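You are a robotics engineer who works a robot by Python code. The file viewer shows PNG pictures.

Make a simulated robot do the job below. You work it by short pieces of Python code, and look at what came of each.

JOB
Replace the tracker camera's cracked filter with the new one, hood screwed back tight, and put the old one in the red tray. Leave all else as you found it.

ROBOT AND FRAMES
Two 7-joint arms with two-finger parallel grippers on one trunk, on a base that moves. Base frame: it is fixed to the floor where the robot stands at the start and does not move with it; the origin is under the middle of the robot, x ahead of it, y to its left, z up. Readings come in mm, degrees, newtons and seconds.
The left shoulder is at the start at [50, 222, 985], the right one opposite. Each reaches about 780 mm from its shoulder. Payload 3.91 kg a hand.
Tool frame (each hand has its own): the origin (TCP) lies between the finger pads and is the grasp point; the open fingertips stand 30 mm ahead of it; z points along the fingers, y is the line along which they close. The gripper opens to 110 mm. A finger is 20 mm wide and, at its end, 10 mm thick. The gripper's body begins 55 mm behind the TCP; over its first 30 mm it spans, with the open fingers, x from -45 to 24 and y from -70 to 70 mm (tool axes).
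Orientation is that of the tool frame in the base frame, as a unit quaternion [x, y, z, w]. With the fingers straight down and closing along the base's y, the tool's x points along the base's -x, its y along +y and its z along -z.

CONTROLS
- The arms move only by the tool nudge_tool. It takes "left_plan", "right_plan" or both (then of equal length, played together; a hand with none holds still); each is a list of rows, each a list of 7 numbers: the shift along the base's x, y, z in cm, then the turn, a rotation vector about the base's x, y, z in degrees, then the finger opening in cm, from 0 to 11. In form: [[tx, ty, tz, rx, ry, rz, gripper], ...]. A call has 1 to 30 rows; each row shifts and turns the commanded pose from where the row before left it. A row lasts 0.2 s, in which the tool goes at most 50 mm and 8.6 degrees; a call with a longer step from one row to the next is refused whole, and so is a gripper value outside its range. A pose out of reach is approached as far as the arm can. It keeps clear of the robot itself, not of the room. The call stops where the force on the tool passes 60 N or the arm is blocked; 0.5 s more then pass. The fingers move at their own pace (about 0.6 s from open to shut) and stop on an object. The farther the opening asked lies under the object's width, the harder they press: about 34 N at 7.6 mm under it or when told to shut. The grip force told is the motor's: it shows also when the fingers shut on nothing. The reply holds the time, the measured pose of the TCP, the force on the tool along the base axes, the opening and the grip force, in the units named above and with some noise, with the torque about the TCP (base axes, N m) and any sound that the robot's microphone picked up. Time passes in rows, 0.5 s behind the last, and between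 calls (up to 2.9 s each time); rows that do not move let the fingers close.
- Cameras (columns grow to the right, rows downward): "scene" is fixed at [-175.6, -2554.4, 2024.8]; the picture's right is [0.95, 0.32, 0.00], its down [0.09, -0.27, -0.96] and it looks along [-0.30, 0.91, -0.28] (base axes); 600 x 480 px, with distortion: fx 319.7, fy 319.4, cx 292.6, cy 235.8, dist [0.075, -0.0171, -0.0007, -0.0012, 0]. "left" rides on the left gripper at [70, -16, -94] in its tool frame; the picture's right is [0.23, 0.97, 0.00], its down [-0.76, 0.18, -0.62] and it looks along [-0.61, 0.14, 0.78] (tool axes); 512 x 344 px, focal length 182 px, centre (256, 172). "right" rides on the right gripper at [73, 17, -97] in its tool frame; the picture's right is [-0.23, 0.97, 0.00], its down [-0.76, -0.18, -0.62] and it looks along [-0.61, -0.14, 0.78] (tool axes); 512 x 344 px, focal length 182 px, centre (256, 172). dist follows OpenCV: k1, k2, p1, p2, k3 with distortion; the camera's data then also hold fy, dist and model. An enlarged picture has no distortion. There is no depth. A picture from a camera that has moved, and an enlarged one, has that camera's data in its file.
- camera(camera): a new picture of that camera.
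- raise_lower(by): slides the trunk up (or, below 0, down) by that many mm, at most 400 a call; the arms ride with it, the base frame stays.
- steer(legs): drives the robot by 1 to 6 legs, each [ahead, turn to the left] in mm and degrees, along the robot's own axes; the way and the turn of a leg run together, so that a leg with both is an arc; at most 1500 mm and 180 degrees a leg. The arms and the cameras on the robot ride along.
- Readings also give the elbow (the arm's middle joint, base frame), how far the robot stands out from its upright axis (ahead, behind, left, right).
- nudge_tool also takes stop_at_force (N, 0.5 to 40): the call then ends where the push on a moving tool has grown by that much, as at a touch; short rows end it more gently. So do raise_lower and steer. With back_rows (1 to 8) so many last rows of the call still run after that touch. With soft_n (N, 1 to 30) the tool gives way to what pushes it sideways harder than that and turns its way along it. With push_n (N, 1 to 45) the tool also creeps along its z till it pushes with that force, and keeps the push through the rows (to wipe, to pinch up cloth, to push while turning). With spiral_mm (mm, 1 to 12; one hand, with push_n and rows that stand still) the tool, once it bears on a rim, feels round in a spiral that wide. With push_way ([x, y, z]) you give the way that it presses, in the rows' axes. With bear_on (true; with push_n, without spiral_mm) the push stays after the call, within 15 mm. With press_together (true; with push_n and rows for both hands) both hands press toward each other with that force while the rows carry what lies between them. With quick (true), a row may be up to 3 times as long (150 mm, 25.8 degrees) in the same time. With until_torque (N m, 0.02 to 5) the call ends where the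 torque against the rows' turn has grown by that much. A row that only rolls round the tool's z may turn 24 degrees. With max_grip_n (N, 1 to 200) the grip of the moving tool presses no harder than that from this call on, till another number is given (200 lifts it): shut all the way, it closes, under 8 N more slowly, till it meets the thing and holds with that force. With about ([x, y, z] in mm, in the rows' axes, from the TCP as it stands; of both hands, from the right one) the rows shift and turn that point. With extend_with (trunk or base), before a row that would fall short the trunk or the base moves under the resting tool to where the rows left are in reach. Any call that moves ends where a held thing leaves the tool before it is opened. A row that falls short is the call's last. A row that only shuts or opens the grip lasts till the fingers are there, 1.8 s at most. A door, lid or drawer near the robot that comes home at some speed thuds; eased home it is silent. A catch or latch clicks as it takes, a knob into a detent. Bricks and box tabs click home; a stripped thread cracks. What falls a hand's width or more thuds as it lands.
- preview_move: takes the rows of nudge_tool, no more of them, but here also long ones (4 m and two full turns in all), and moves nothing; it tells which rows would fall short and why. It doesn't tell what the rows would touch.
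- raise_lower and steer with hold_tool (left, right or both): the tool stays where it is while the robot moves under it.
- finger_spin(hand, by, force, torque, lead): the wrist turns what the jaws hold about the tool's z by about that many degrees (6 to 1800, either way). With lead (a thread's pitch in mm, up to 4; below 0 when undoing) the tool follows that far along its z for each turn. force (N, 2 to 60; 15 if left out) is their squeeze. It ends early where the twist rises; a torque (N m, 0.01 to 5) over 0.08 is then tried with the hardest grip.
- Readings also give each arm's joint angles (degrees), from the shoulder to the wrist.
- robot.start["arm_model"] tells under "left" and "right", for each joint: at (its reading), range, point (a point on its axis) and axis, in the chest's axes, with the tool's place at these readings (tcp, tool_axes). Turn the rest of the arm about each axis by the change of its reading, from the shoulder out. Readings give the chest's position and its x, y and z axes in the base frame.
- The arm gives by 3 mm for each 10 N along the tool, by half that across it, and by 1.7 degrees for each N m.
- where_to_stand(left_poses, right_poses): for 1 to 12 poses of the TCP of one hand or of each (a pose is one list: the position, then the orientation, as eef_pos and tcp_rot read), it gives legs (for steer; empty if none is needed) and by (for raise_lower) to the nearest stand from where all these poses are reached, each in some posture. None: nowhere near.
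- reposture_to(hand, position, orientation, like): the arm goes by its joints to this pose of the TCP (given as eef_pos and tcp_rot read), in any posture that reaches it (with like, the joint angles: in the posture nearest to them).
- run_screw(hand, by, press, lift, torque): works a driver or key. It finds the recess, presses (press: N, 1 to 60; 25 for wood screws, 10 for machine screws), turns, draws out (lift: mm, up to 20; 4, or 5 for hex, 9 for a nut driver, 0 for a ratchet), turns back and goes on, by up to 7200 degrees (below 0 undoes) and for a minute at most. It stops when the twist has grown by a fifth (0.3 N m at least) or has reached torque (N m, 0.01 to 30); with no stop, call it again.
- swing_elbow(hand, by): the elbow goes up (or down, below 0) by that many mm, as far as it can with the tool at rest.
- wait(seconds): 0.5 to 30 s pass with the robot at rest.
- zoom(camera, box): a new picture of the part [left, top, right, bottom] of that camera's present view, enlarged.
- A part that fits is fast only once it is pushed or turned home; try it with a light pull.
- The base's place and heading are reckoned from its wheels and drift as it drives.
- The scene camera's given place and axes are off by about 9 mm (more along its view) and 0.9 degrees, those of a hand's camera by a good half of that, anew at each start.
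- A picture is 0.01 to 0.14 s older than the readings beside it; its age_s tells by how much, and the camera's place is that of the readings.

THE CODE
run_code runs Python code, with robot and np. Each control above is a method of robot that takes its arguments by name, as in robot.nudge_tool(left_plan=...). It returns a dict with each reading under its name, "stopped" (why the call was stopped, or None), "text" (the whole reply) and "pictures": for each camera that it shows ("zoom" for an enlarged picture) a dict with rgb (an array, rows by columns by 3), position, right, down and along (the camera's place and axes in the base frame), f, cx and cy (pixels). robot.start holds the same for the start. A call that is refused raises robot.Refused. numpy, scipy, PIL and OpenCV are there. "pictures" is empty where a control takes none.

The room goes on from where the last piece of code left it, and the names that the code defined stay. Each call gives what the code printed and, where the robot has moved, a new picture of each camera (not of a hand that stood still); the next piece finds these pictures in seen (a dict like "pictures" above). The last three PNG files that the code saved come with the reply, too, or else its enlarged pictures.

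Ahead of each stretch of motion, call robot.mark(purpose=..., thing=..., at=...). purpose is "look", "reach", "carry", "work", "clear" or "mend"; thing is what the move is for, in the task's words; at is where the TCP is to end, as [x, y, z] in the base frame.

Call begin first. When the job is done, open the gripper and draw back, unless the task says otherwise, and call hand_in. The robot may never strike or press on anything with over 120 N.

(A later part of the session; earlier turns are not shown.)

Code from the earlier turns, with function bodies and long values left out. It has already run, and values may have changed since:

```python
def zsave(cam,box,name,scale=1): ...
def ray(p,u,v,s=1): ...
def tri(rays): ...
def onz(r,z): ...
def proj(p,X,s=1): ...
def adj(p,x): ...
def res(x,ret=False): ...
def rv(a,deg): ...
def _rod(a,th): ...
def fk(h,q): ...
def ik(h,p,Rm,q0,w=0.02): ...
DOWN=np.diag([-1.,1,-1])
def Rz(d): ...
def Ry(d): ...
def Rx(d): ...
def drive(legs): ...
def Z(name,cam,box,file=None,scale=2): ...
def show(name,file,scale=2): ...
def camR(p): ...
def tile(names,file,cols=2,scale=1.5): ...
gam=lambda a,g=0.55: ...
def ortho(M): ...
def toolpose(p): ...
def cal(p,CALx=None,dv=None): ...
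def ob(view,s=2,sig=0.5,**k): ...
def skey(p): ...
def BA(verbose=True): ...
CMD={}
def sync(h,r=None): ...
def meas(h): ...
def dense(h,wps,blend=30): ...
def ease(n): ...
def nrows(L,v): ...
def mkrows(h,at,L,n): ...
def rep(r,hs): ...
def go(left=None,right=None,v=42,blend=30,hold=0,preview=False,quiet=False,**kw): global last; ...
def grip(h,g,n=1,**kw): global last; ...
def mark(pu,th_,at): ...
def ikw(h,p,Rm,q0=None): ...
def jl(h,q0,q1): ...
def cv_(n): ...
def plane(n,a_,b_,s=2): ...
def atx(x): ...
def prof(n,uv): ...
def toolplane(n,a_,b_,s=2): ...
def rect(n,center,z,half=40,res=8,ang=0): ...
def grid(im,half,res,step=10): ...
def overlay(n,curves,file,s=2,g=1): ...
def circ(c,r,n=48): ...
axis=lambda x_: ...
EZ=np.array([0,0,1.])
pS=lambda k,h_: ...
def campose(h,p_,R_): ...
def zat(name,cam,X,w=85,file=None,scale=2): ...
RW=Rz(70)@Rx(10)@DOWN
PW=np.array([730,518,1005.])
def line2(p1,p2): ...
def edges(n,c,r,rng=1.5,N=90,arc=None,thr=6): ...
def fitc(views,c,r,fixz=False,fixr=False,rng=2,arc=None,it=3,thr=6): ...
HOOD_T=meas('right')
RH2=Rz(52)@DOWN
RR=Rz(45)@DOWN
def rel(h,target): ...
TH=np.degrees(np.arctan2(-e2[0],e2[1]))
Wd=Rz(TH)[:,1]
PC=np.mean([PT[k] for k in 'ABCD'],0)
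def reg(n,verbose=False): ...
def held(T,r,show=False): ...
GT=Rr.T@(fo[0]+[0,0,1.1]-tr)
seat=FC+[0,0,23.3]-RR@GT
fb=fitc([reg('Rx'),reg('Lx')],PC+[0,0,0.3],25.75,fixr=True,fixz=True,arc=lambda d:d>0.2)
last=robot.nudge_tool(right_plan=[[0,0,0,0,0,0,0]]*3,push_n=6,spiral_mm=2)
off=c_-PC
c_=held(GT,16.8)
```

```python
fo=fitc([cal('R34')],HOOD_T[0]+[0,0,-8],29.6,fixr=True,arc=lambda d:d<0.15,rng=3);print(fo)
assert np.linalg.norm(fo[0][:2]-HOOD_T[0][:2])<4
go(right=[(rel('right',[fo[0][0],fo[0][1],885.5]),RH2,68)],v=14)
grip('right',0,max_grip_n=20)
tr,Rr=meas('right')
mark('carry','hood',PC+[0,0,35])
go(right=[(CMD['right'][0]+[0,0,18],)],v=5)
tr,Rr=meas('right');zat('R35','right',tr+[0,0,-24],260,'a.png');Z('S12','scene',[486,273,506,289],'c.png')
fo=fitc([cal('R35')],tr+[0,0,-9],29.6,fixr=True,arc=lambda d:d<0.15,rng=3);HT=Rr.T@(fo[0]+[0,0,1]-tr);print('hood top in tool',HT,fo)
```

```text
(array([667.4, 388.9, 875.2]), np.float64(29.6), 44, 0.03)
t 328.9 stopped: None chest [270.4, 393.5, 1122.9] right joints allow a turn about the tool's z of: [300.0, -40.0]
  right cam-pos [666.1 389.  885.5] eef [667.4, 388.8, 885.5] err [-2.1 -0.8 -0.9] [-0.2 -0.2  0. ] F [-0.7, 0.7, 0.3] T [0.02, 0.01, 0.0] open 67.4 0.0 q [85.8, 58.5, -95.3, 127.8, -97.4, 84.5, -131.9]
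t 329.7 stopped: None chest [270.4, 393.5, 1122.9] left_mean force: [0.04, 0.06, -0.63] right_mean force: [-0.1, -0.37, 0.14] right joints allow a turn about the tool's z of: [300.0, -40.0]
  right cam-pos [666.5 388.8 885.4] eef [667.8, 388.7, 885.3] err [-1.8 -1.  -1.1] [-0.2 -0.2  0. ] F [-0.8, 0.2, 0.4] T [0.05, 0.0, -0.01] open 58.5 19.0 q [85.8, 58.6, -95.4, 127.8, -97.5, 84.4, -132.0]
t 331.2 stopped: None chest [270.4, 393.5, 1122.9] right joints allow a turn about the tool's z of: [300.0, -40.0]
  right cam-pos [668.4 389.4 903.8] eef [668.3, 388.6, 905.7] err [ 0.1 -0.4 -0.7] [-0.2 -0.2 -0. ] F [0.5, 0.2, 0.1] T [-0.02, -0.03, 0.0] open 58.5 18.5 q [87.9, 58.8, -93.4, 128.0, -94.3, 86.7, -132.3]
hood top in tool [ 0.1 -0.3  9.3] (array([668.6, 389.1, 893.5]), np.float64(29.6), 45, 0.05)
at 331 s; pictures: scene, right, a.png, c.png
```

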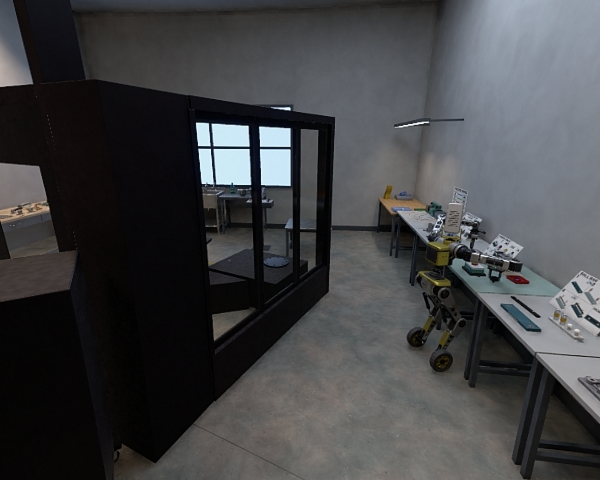

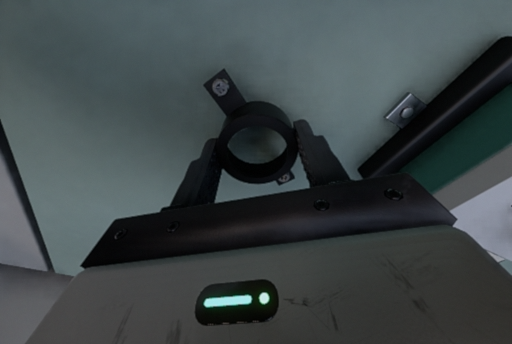

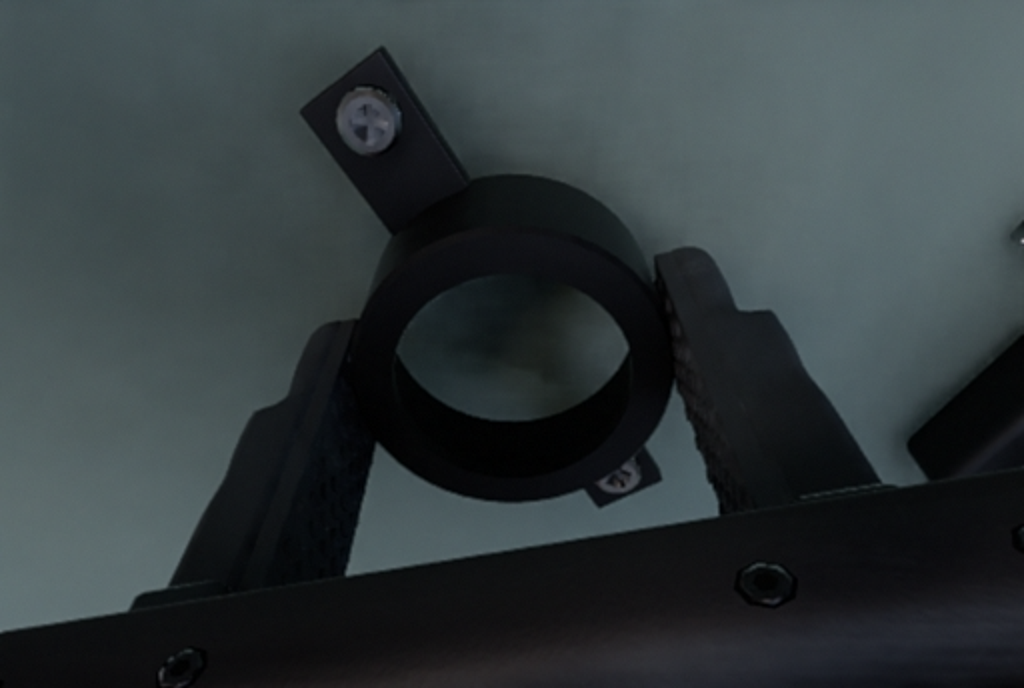

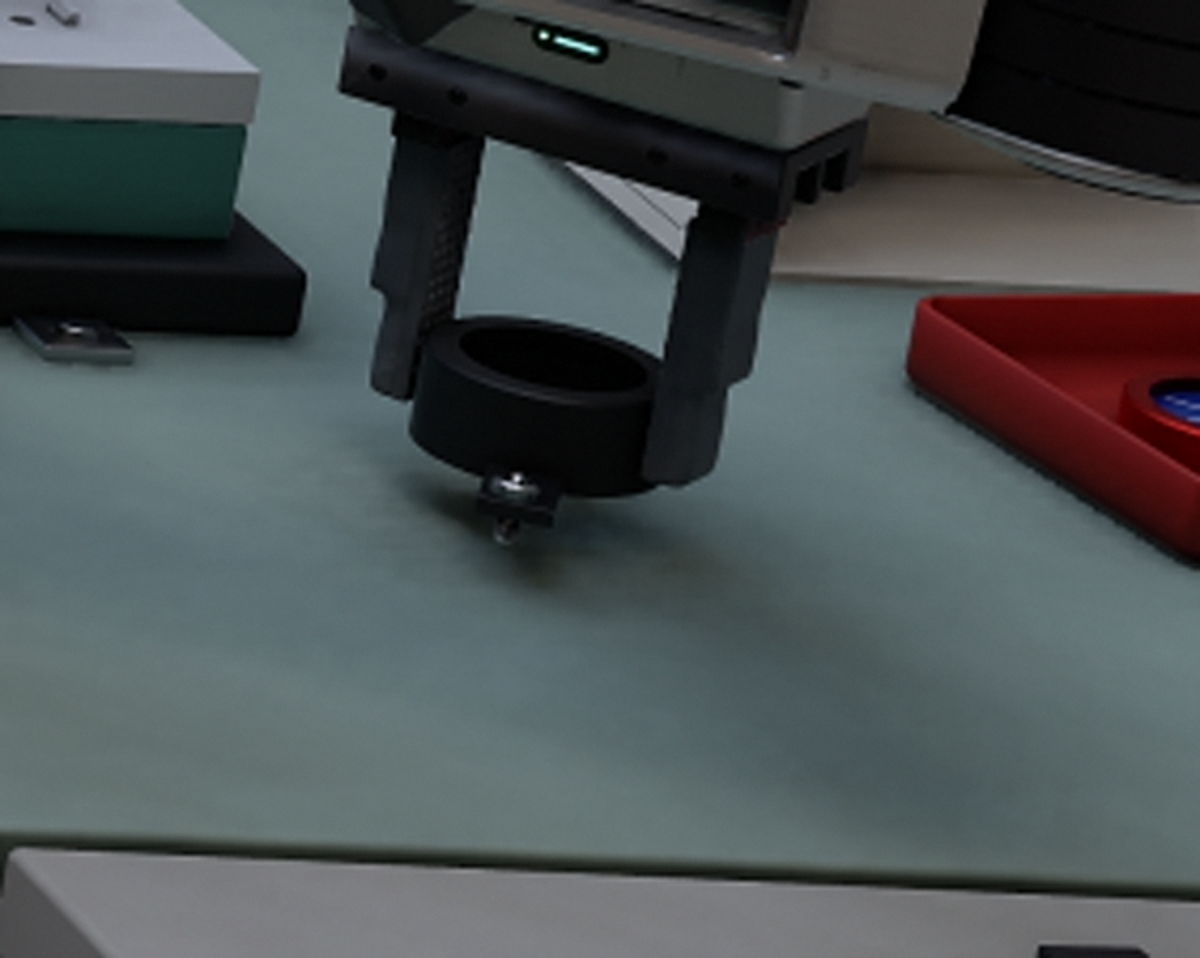

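```python
RHD=Rz(82)@DOWN
seat=PC+[-0.4,0.1,27]-RHD@HT
mark('carry','hood',seat)
p0=CMD['right'][0]
go(right=[(p0+[0,0,60],RH2),(np.array([655,420,1012.]),Rz(56)@DOWN),(seat+[0,0,52],RHD),(seat+[0,0,30],RHD)],v=30,blend=16)
def heldH(show=False):
    tr,Rr=meas('right');g=tr+Rr@HT
    zat('Rx','right',PC+[0,0,25],280,'a.png' if show else None);zat('Lx','left',PC+[0,0,20],165,'b.png' if show else None)
    cs=[reg('Rx'),reg('Lx')]
    f_=fitc(cs,g-[0,0,1],29.6,fixr=True,arc=lambda d:d<-0.25,rng=2.2);print('   hood',f_[0]+[0,0,-26]-PC,f_[1:],'pred',g-[0,0,27]-PC);return f_[0]+[0,0,-26]-PC,cs
off,cs=heldH(True)
zz=PC[2]+off[2]+4
tile([grid(gam(rect(c,PC,zz,60,5,TH),0.55),60,5) for c in cs],'c.png',scale=1)
```

```text
t 334.1 stopped: None chest [270.5, 393.5, 1122.5] right joints allow a turn about the tool's z of: [360.0, -30.0]
  right cam-pos [556.7 582.5 989.6] eef [557.6, 582.3, 990.2] err [ 1.3  1.3 -0.8] [ 0.2 -0.2  0. ] F [-0.1, -0.5, 0.1] T [-0.02, -0.01, -0.01] open 58.5 18.8 q [98.2, 13.3, -86.7, 106.8, -81.2, 92.6, -137.8]
   hood [ 2.   0.4 29.6] (np.float64(29.6), 69, 0.09) pred [ 0.9  1.5 29.2]
at 334 s; pictures: scene, right, a.png, b.png, c.png
```

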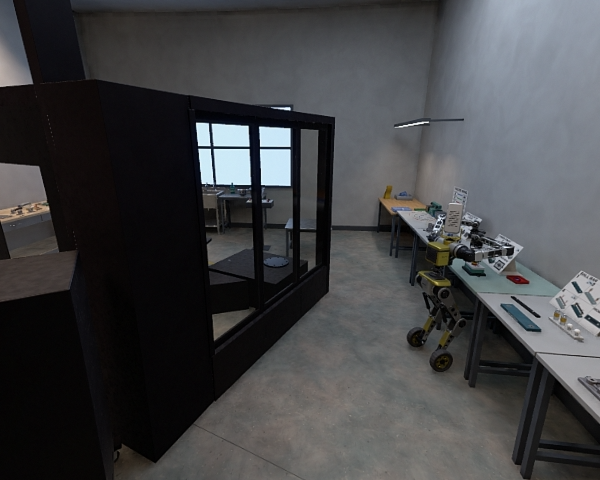

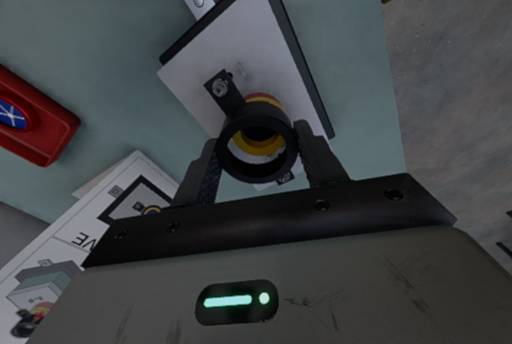

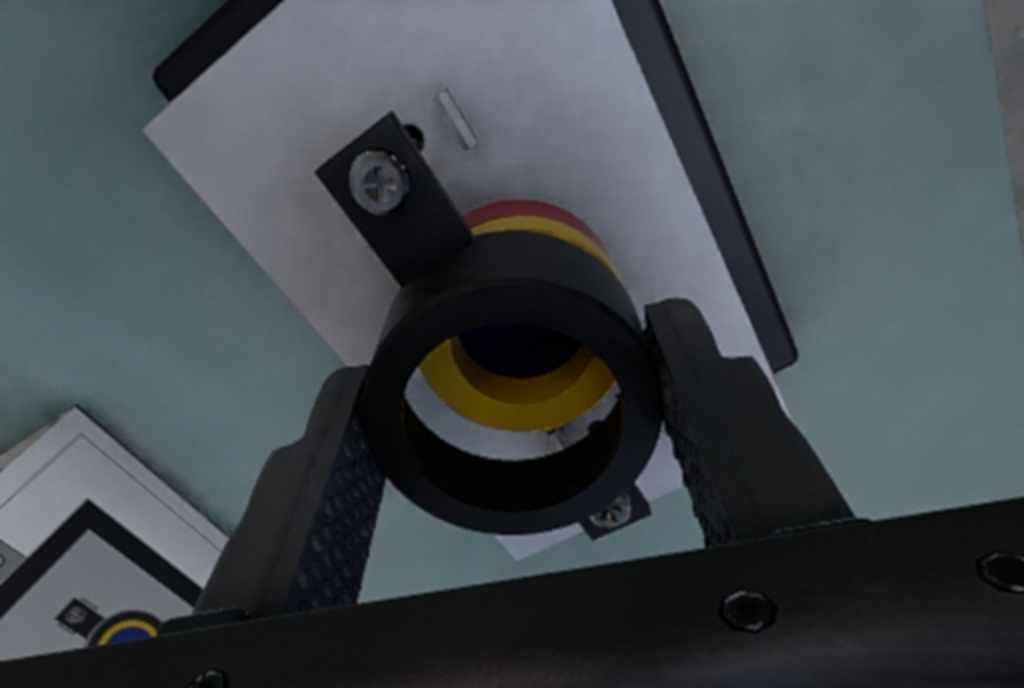

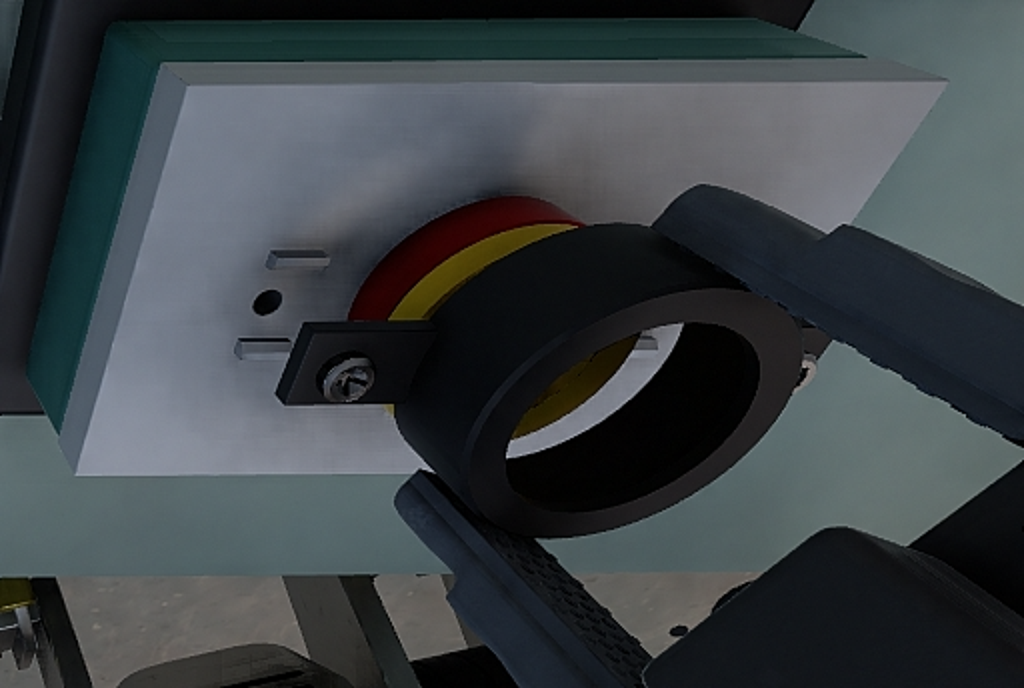

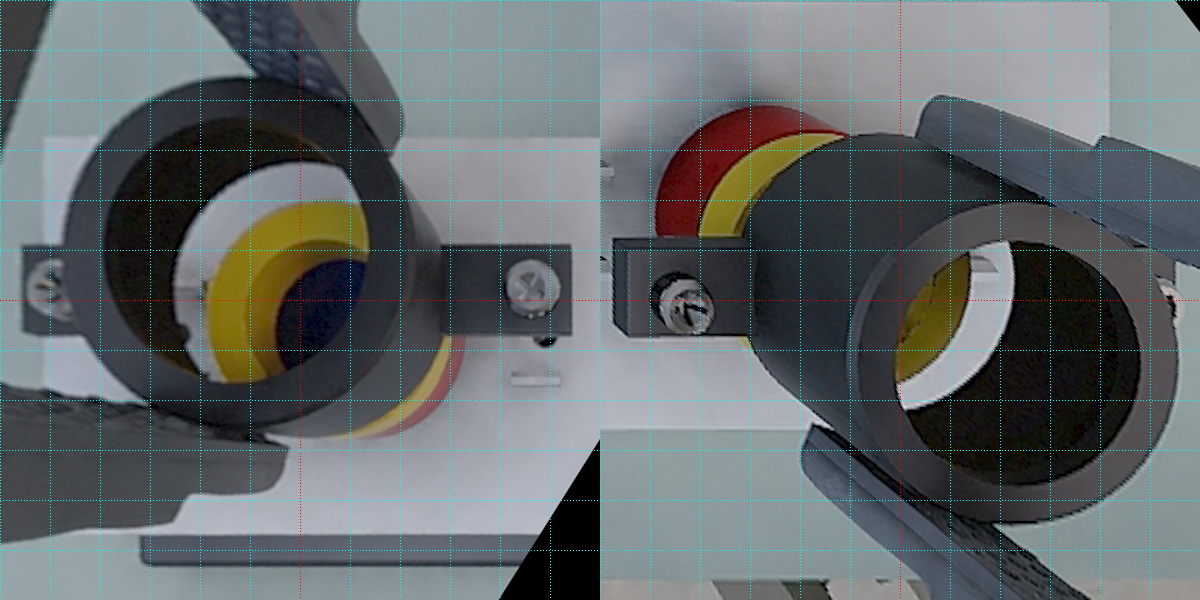

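```python
aim=np.array([-0.6,0.2,0])
go(right=[(CMD['right'][0]+[aim[0]-off[0],aim[1]-off[1],-3.5],)],v=3,quiet=True)
off,cs=heldH()
d=(aim-off)*0.8
go(right=[(CMD['right'][0]+[d[0],d[1],-0.8],),(CMD['right'][0]+[d[0],d[1],-(off[2]-10.5)],)],v=2,blend=0.5,stop_at_force=4)
off,cs=heldH(True)
```

```text
hood [-0.1  0.8 27. ] (np.float64(29.6), 71, 0.06) pred [-0.2  0.5 26.9]
t 337.4 stopped: None chest [270.6, 393.5, 1122.5] right joints allow a turn about the tool's z of: [360.0, -30.0]
  right cam-pos [553.4 580.1 969.4] eef [554.3, 580.0, 970.9] err [ 1.  -0.4 -1. ] [ 0.2 -0.2 -0. ] F [0.8, 0.8, 0.0] T [-0.01, -0.08, -0.01] open 58.5 18.9 q [96.4, 13.2, -88.5, 108.0, -83.6, 90.9, -136.6]
   hood [-1.4 -0.6 10.1] (np.float64(29.6), 73, 0.06) pred [-2.4 -0.9  9. ]
at 337 s; pictures: scene, right, a.png, b.png
```

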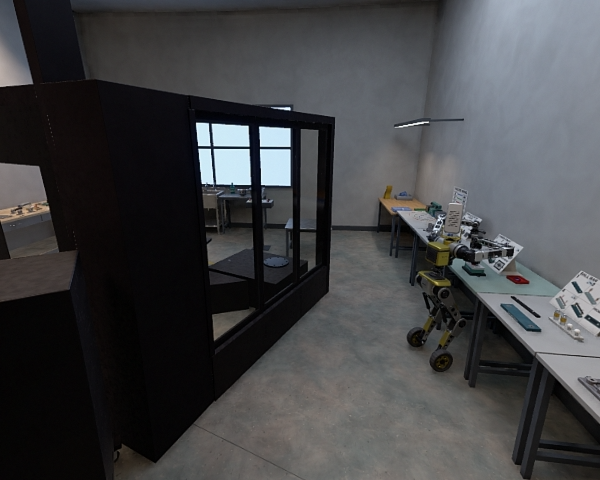

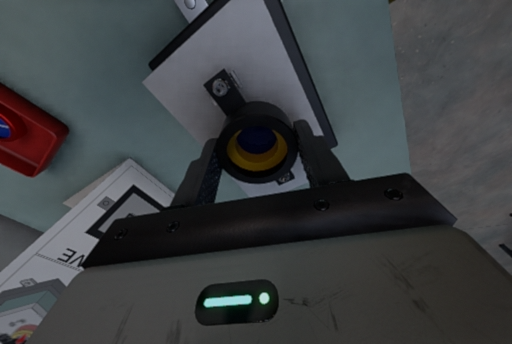

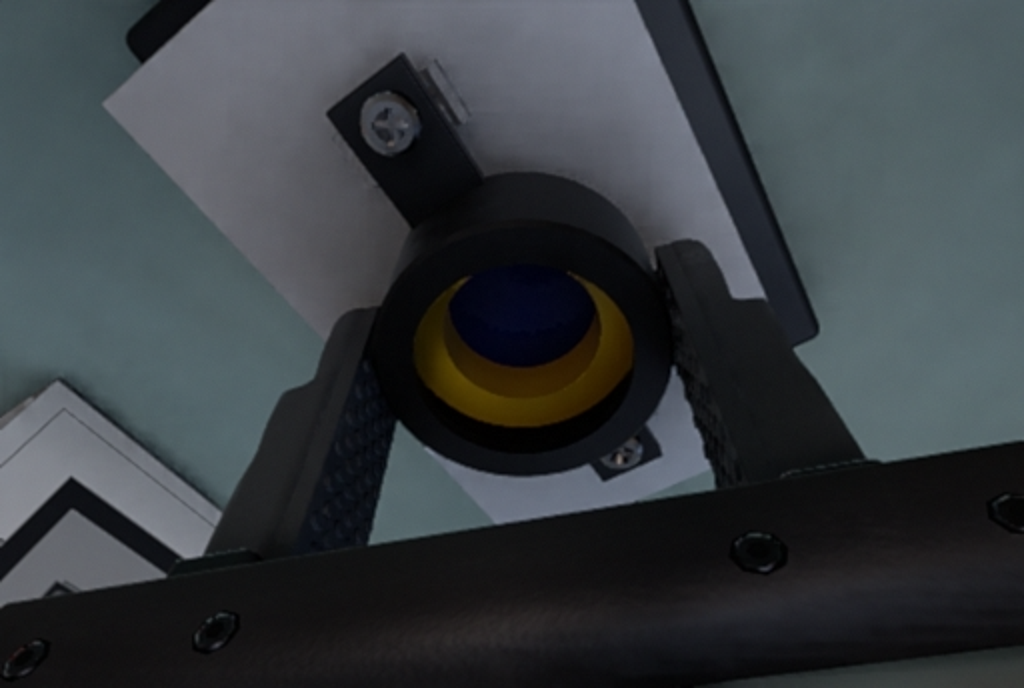

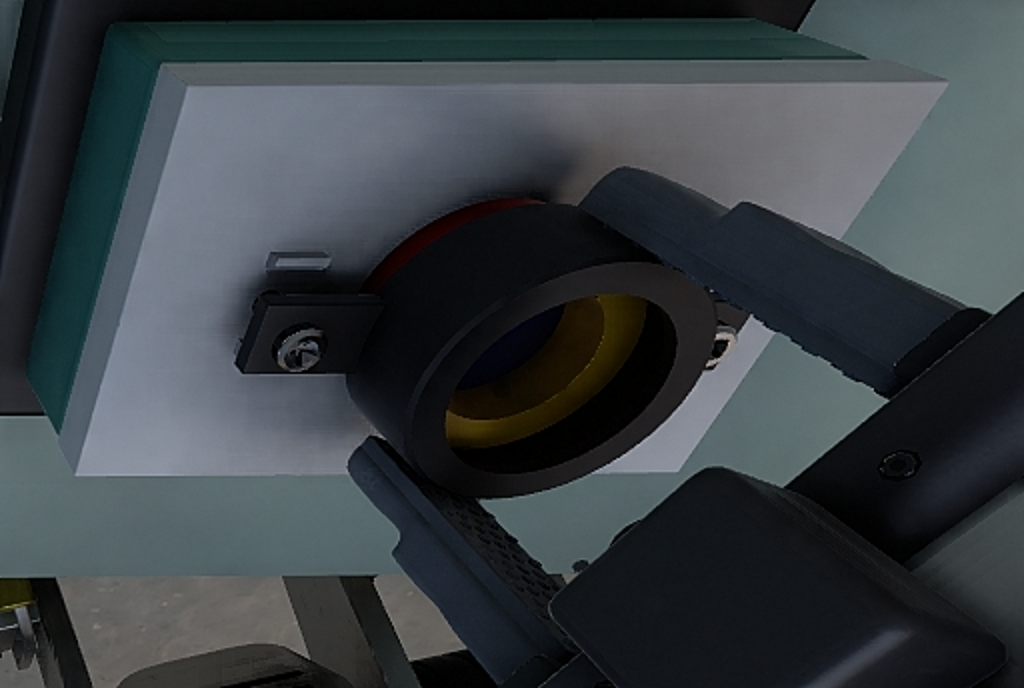

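```python
go(right=[(CMD['right'][0]+[-off[0]*1.25,-off[1]*1.25,-0.8],)],quiet=True)
off,cs=heldH()
if np.linalg.norm(off[:2])>0.55:
    go(right=[(CMD['right'][0]+[-off[0]*.9,-off[1]*.9,-0.8],)],quiet=True);off,cs=heldH()
d=-off*0.6
go(right=[(CMD['right'][0]+[d[0],d[1],-(off[2]-4.5)],)],v=1.5,stop_at_force=4,quiet=True)
off,cs=heldH(True)
```

```text
hood [-0.9 -0.3  8.9] (np.float64(29.6), 70, 0.06) pred [-1.8 -0.8  9.8]
   hood [0.7 0.3 8.1] (np.float64(29.6), 73, 0.06) pred [0.1 0.2 7.9]
   hood [ 0.8 -0.8  5.4] (np.float64(29.6), 71, 0.09) pred [ 0.3 -0.6  5.6]
at 340 s; pictures: scene, right, a.png, b.png
```

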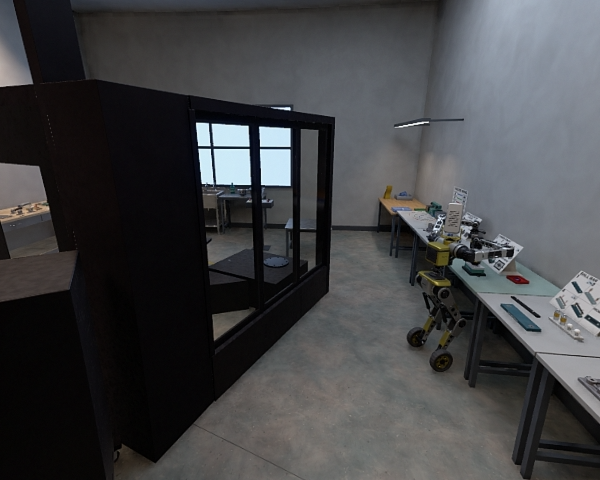

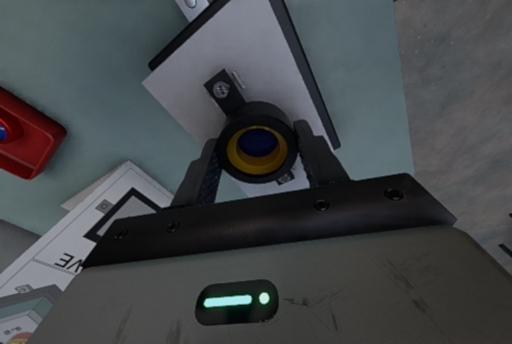

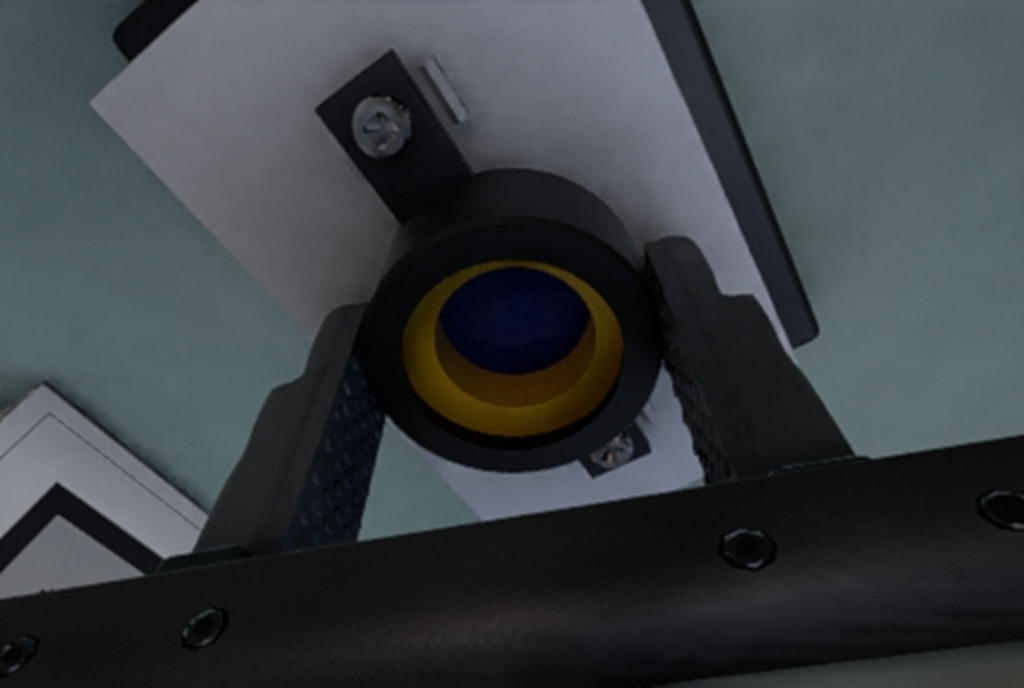

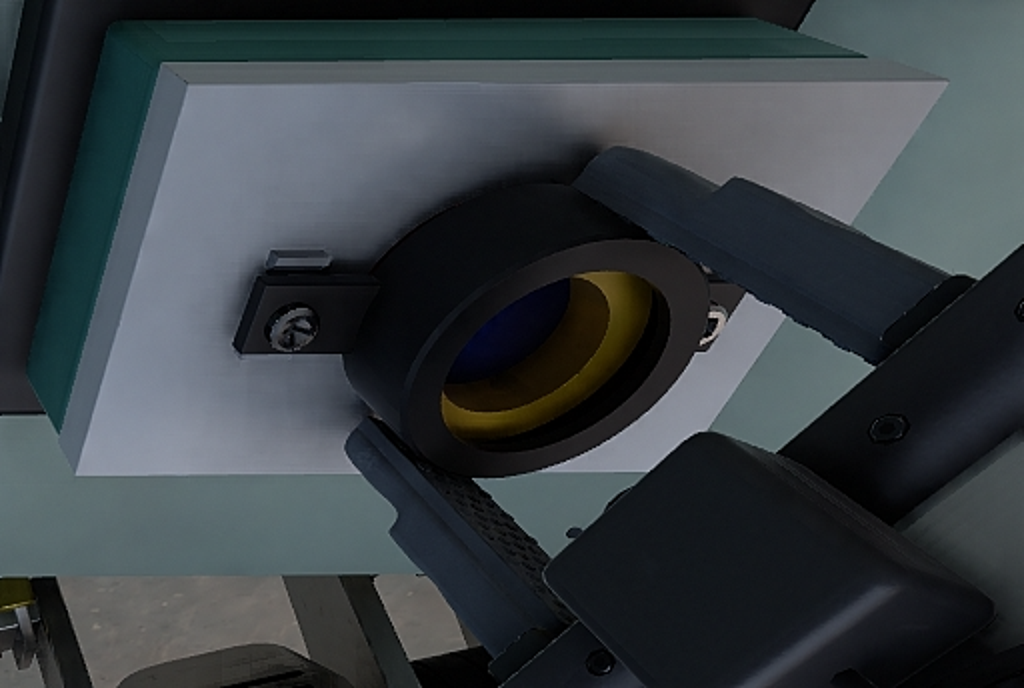

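```python
d=-off*0.9
go(right=[(CMD['right'][0]+[d[0],d[1],-1.2],),(CMD['right'][0]+[d[0],d[1],-(off[2]+3.5)],)],v=1.4,blend=0.5,stop_at_force=5)
off,cs=heldH(True)
zat('Rs','right',PC+[0,0,10],200);zat('Ls','left',PC+[0,0,10],110)
tile([grid(gam(rect(c,PC,PC[2]+11.6,60,5,TH),0.55),60,5) for c in cs],'c.png',scale=1)
```

```text
t 342.0 stopped: stopped in row 9 (right hand): the force on the tool changed by as much as was asked; the commanded pose now lies on the row's line, as far along as the tool got chest [270.4, 393.5, 1122.4] right joints allow a turn about the tool's z of: [360.0, -30.0] stopped in row 9 (right hand): the force on the tool changed by as much as was asked; the commanded pose now lies on the row's line, as far along as the tool got
  right cam-pos [554.5 581.5 961.2] eef [556.2, 581.3, 960.4] err [ 0.6 -0.4  4.9] [ 0.4 -0.2 -0.2] F [0.0, -0.3, -0.3] T [-0.02, 0.01, 0.0] open 58.5 19.2 q [95.3, 13.2, -89.4, 107.9, -84.9, 90.0, -136.8]
   hood [-0.5  0.4 -0.3] (np.float64(29.6), 73, 0.1) pred [-1.3  0.6  0.8]
at 342 s; pictures: scene, right, a.png, b.png, c.png
```

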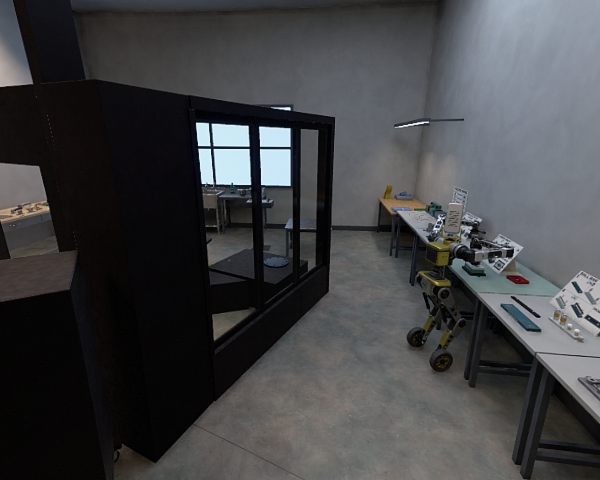

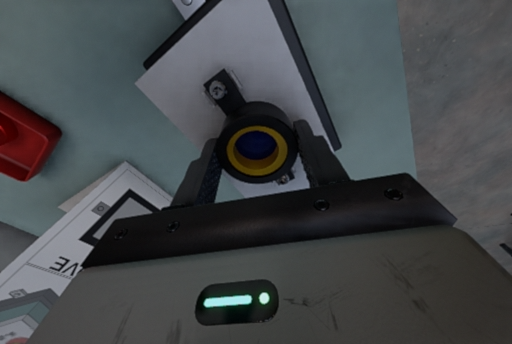

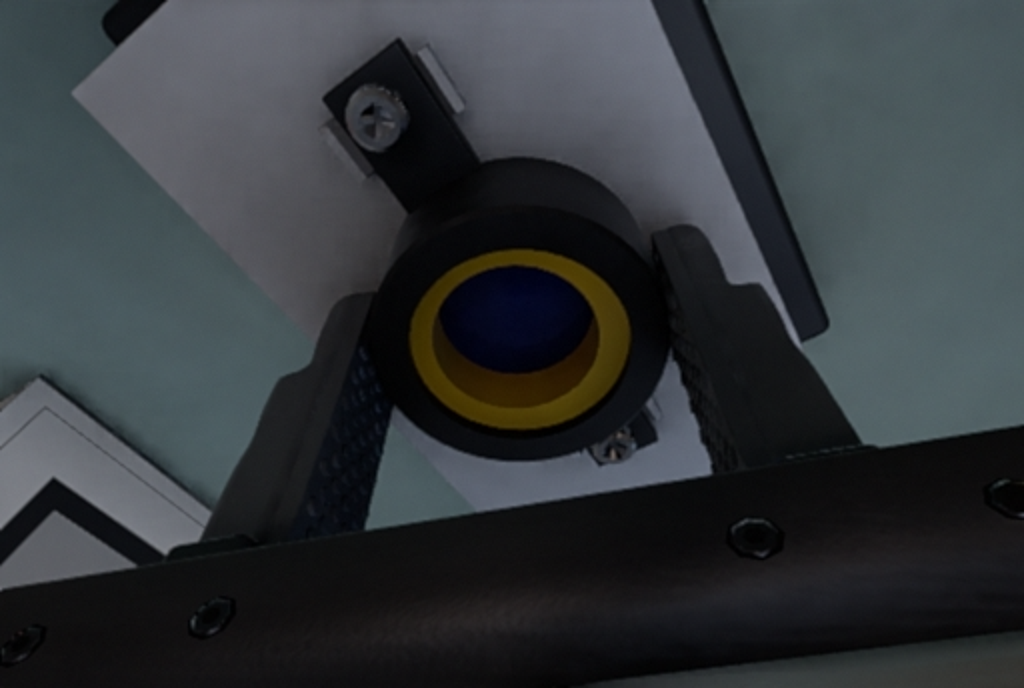

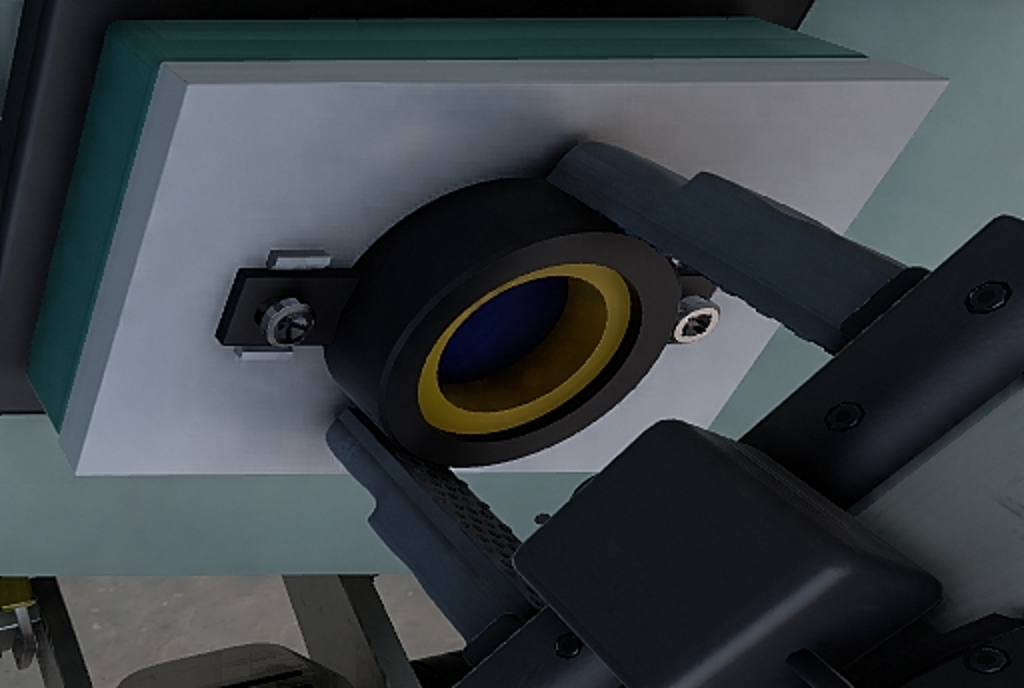

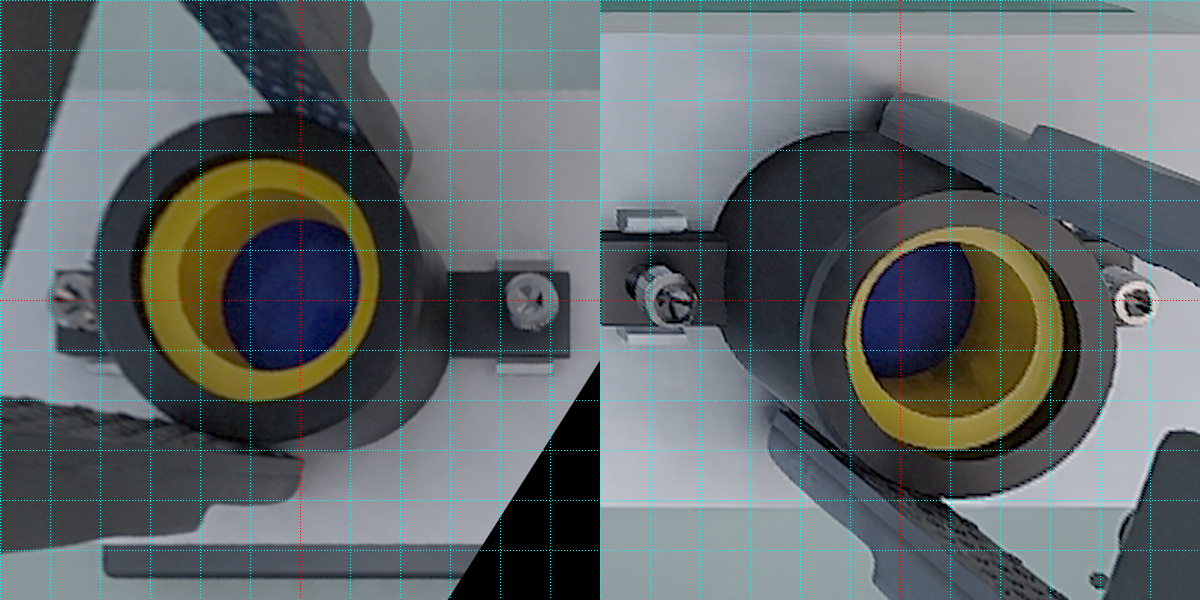

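```python
mark('clear','hood',PW)
grip('right',76)
p0=CMD['right'][0]
go(right=[(p0+[0,0,48],RHD,80),(PW,RW,90)],blend=16,max_grip_n=200)
sync('left')
SL=PC+46.05*Wd+[0,0,11.8];SR=PC-46.05*Wd+[0,0,11.8]
TIP=np.array([-2.9,0.1,174.0])
RS=Rz(-110)@DOWN
pT=lambda X,h_: X+EZ*h_-RS@TIP
mark('carry','screwdriver',pT(SL,6))
pl0=CMD['left'][0]
go(left=[(pl0+[0,-35,75],Rz(-160)@DOWN),(pT(SL,34)+[0,8,0],RS),(pT(SL,6),RS)],v=32,blend=16)
zat('L27','left',SL,150,'a.png');zat('R36','right',SL+[0,0,5],110,'c.png');
```

```text
t 342.5 stopped: None chest [270.4, 393.5, 1122.5] left_mean force: [-0.1, 0.25, -0.76] right_mean force: [0.51, -0.34, 0.33] right joints allow a turn about the tool's z of: [360.0, -30.0]
  right cam-pos [554.5 581.5 961.1] eef [556.2, 581.4, 960.3] err [-0.  -0.  -0.1] [-0.  0. -0.] F [-0.6, 0.0, 0.1] T [0.04, 0.07, -0.01] open 75.6 0.1 q [95.3, 13.2, -89.4, 107.9, -85.0, 90.0, -136.8]
t 344.7 stopped: None chest [270.4, 393.5, 1122.5] right joints allow a turn about the tool's z of: [360.0, -10.0]
  right cam-pos [ 731.4  516.9 1004.5] eef [732.6, 516.8, 1002.9] err [ 1.4 -1.1 -0.5] [-0.3 -0.   0.4] F [-0.2, -0.4, -0.9] T [0.03, 0.01, -0.03] open 90.5 0.1 q [93.9, 34.4, -82.3, 89.7, -77.2, 97.3, -162.8]
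t 348.3 stopped: None chest [270.4, 393.5, 1122.5] left joints allow a turn about the tool's z of: [290.0, -90.0]
  left cam-pos [ 546.2  628.9 1117.1] eef [547.0, 629.0, 1117.0] err [-1.6  0.2  1.2] [0.  0.  0.1] F [0.7, 0.5, -0.6] T [0.02, 0.0, 0.01] open 29.0 33.9 q [146.8, 20.6, -120.5, 104.1, -39.5, 77.6, 102.3]
at 348 s; pictures: scene, right, left, a.png, c.png
```

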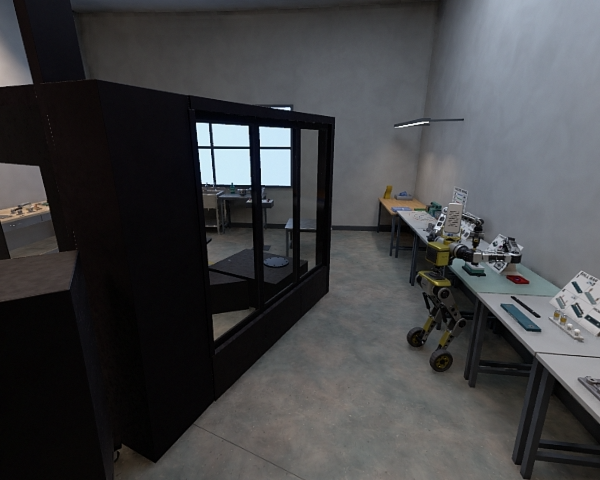

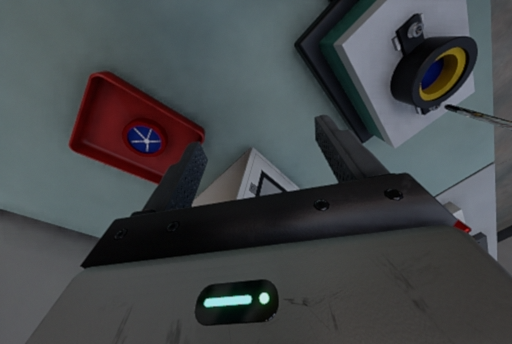

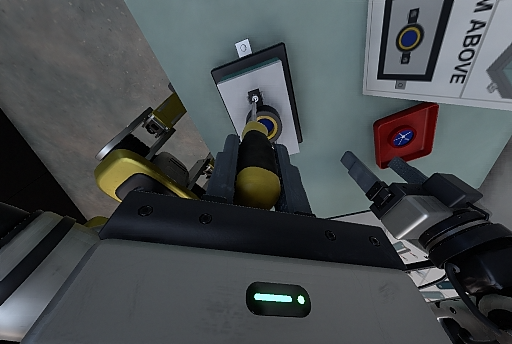

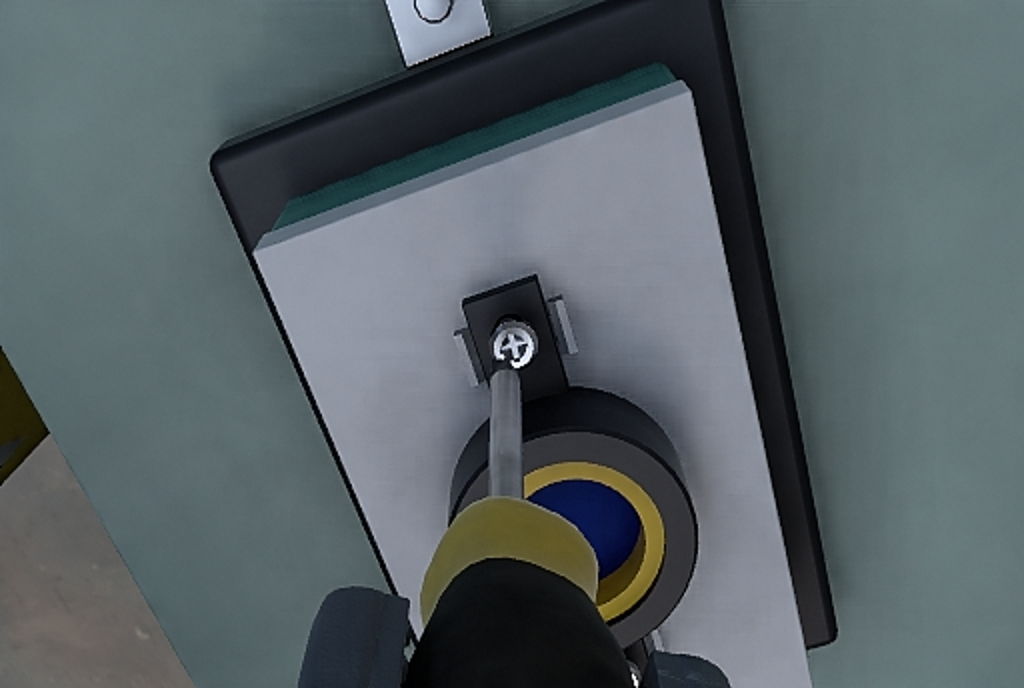

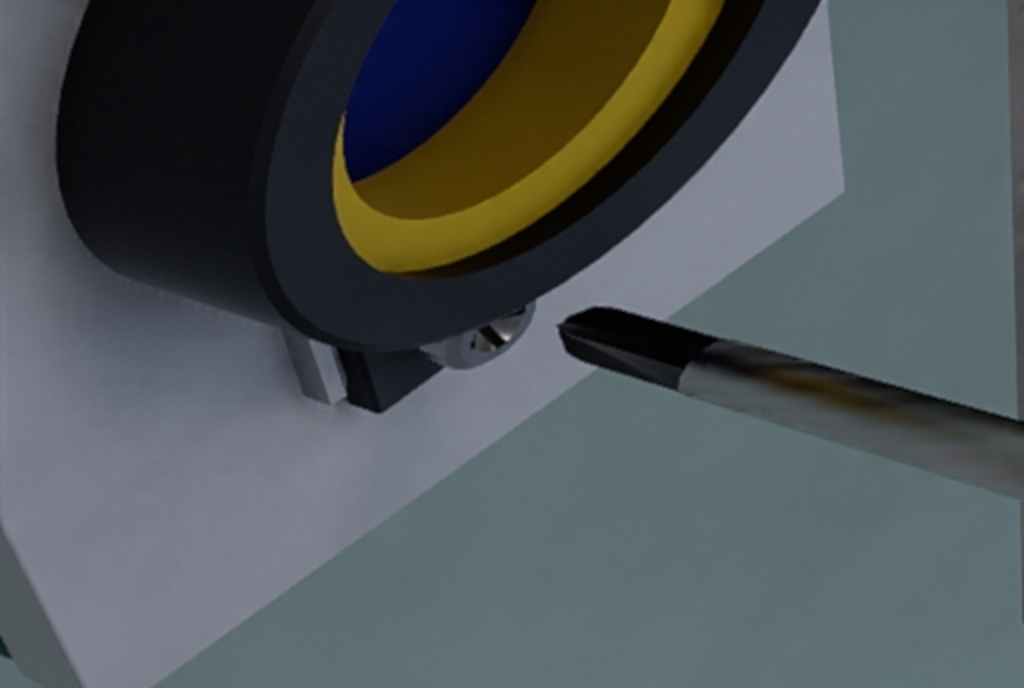

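```python
cl,cr=reg('L27',True),reg('R36',True)
hd=tri([ray(cl,514,346,2),ray(cr,493,327,2)]);tp=tri([ray(cl,506,363,2),ray(cr,562,327,2)]);print(hd,hd[0]-SL,tp,tp[0]-hd[0])
tl,Rl=meas('left');print(tl+Rl@TIP-SL)
off=tp[0]-hd[0]
go(left=[(CMD['left'][0]+[-off[0],-off[1],-2],)])
zat('L28','left',SL,85,'a.png');zat('R37','right',SL+[0,0,5],110,'c.png');
```

```text
L27 109 [-0.16, -0.12, -0.07, -0.32, 0.29, -2.81] 0.04
R36 44 [-0.14, -0.0, 0.01, 0.19, 1.41, -0.74] 0.01
(array([547. , 626.2, 936.7]), [0.06987726424607478, 0.06987726424612768]) [0.1 0.2 0.8] (array([545.3, 624.9, 943.3]), [0.16750188529850582, 0.16750188529825552]) [-1.8 -1.2  6.6]
[-1.7  0.3  7.2]
t 348.9 stopped: None chest [270.4, 393.5, 1122.5] left joints allow a turn about the tool's z of: [290.0, -90.0]
  left cam-pos [ 549.9  631.2 1114.2] eef [549.5, 630.6, 1114.5] err [0.3 1.2 0.3] [-0.1 -0.1  0.1] F [-0.6, -0.3, -0.9] T [0.0, 0.04, 0.02] open 29.0 33.7 q [146.3, 20.5, -120.8, 103.7, -39.9, 77.5, 102.0]
at 349 s; pictures: scene, a.png, c.png
```

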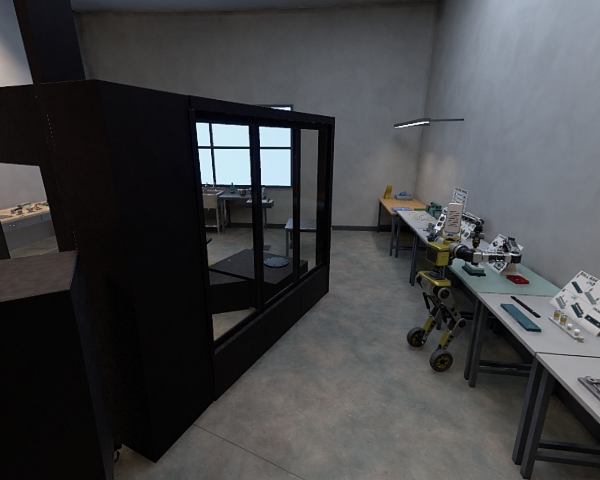

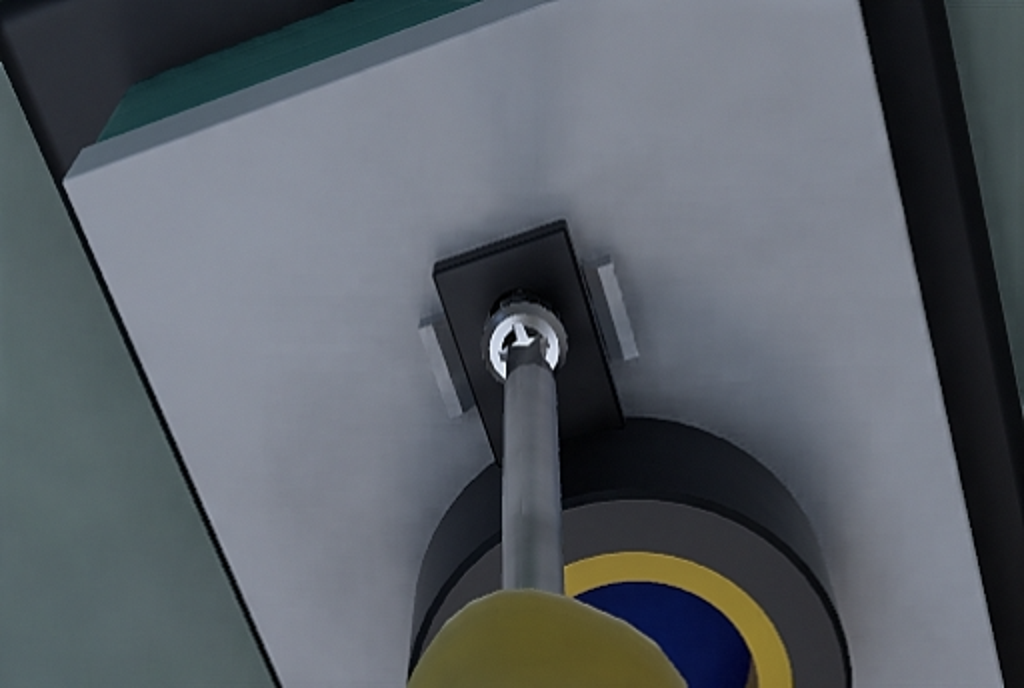

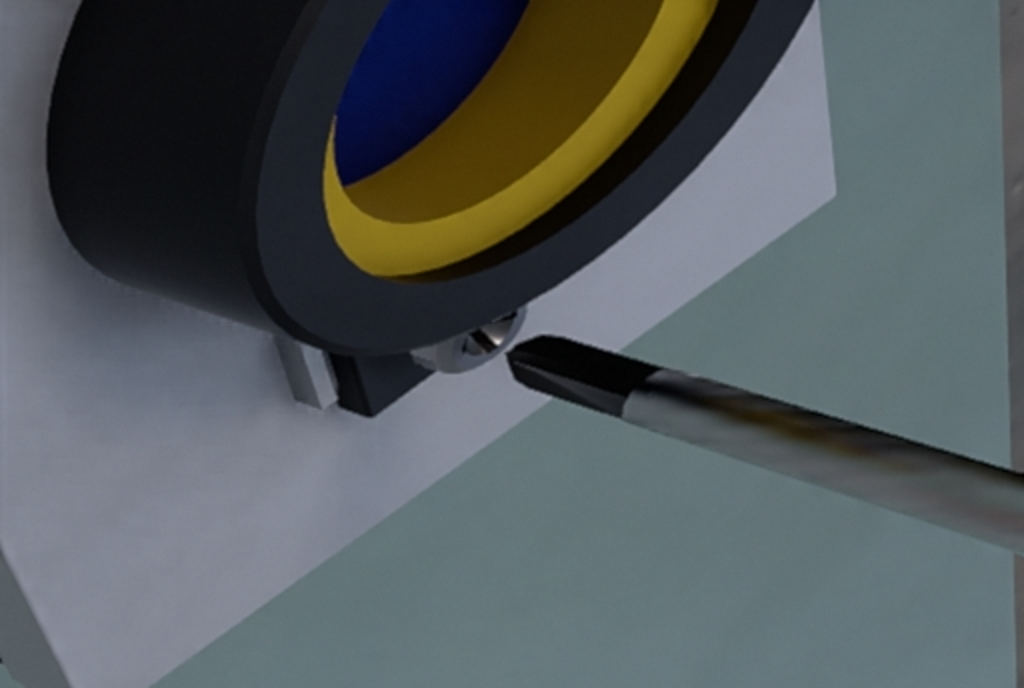

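```python
cl,cr=cal('L28'),cal('R37')
off=tri([ray(cl,527,350,2),ray(cr,511,356,2)])[0]-tri([ray(cl,524,349,2),ray(cr,484,332,2)])[0];print(off)
assert np.linalg.norm(off[:2])<1.9
mark('work','hood screw',CMD['left'][0]+[0,0,-8])
last=robot.run_screw(hand='left',by=1800,press=10,lift=4)
rep(last,['left']);sync('left')
zat('L29','left',SL,85,'a.png');zat('R38','right',SL+[0,0,5],110,'c.png');
```

```text
[0.6 1.3 4.2]
t 412.6 stopped: None chest [270.4, 393.5, 1122.4] turned: 988.0
  left cam-pos [ 547.3  626.3 1109.8] eef [546.5, 626.8, 1110.1] err [-2.3 -3.7 -4.1] [  1.3   0.9 104.1] F [0.1, -0.3, -1.7] T [-0.02, -0.02, -0.02] open 29.0 34.4 q [106.2, 24.4, -73.4, 103.8, -68.1, 109.0, -130.9]
at 413 s; pictures: scene, left, a.png, c.png
```

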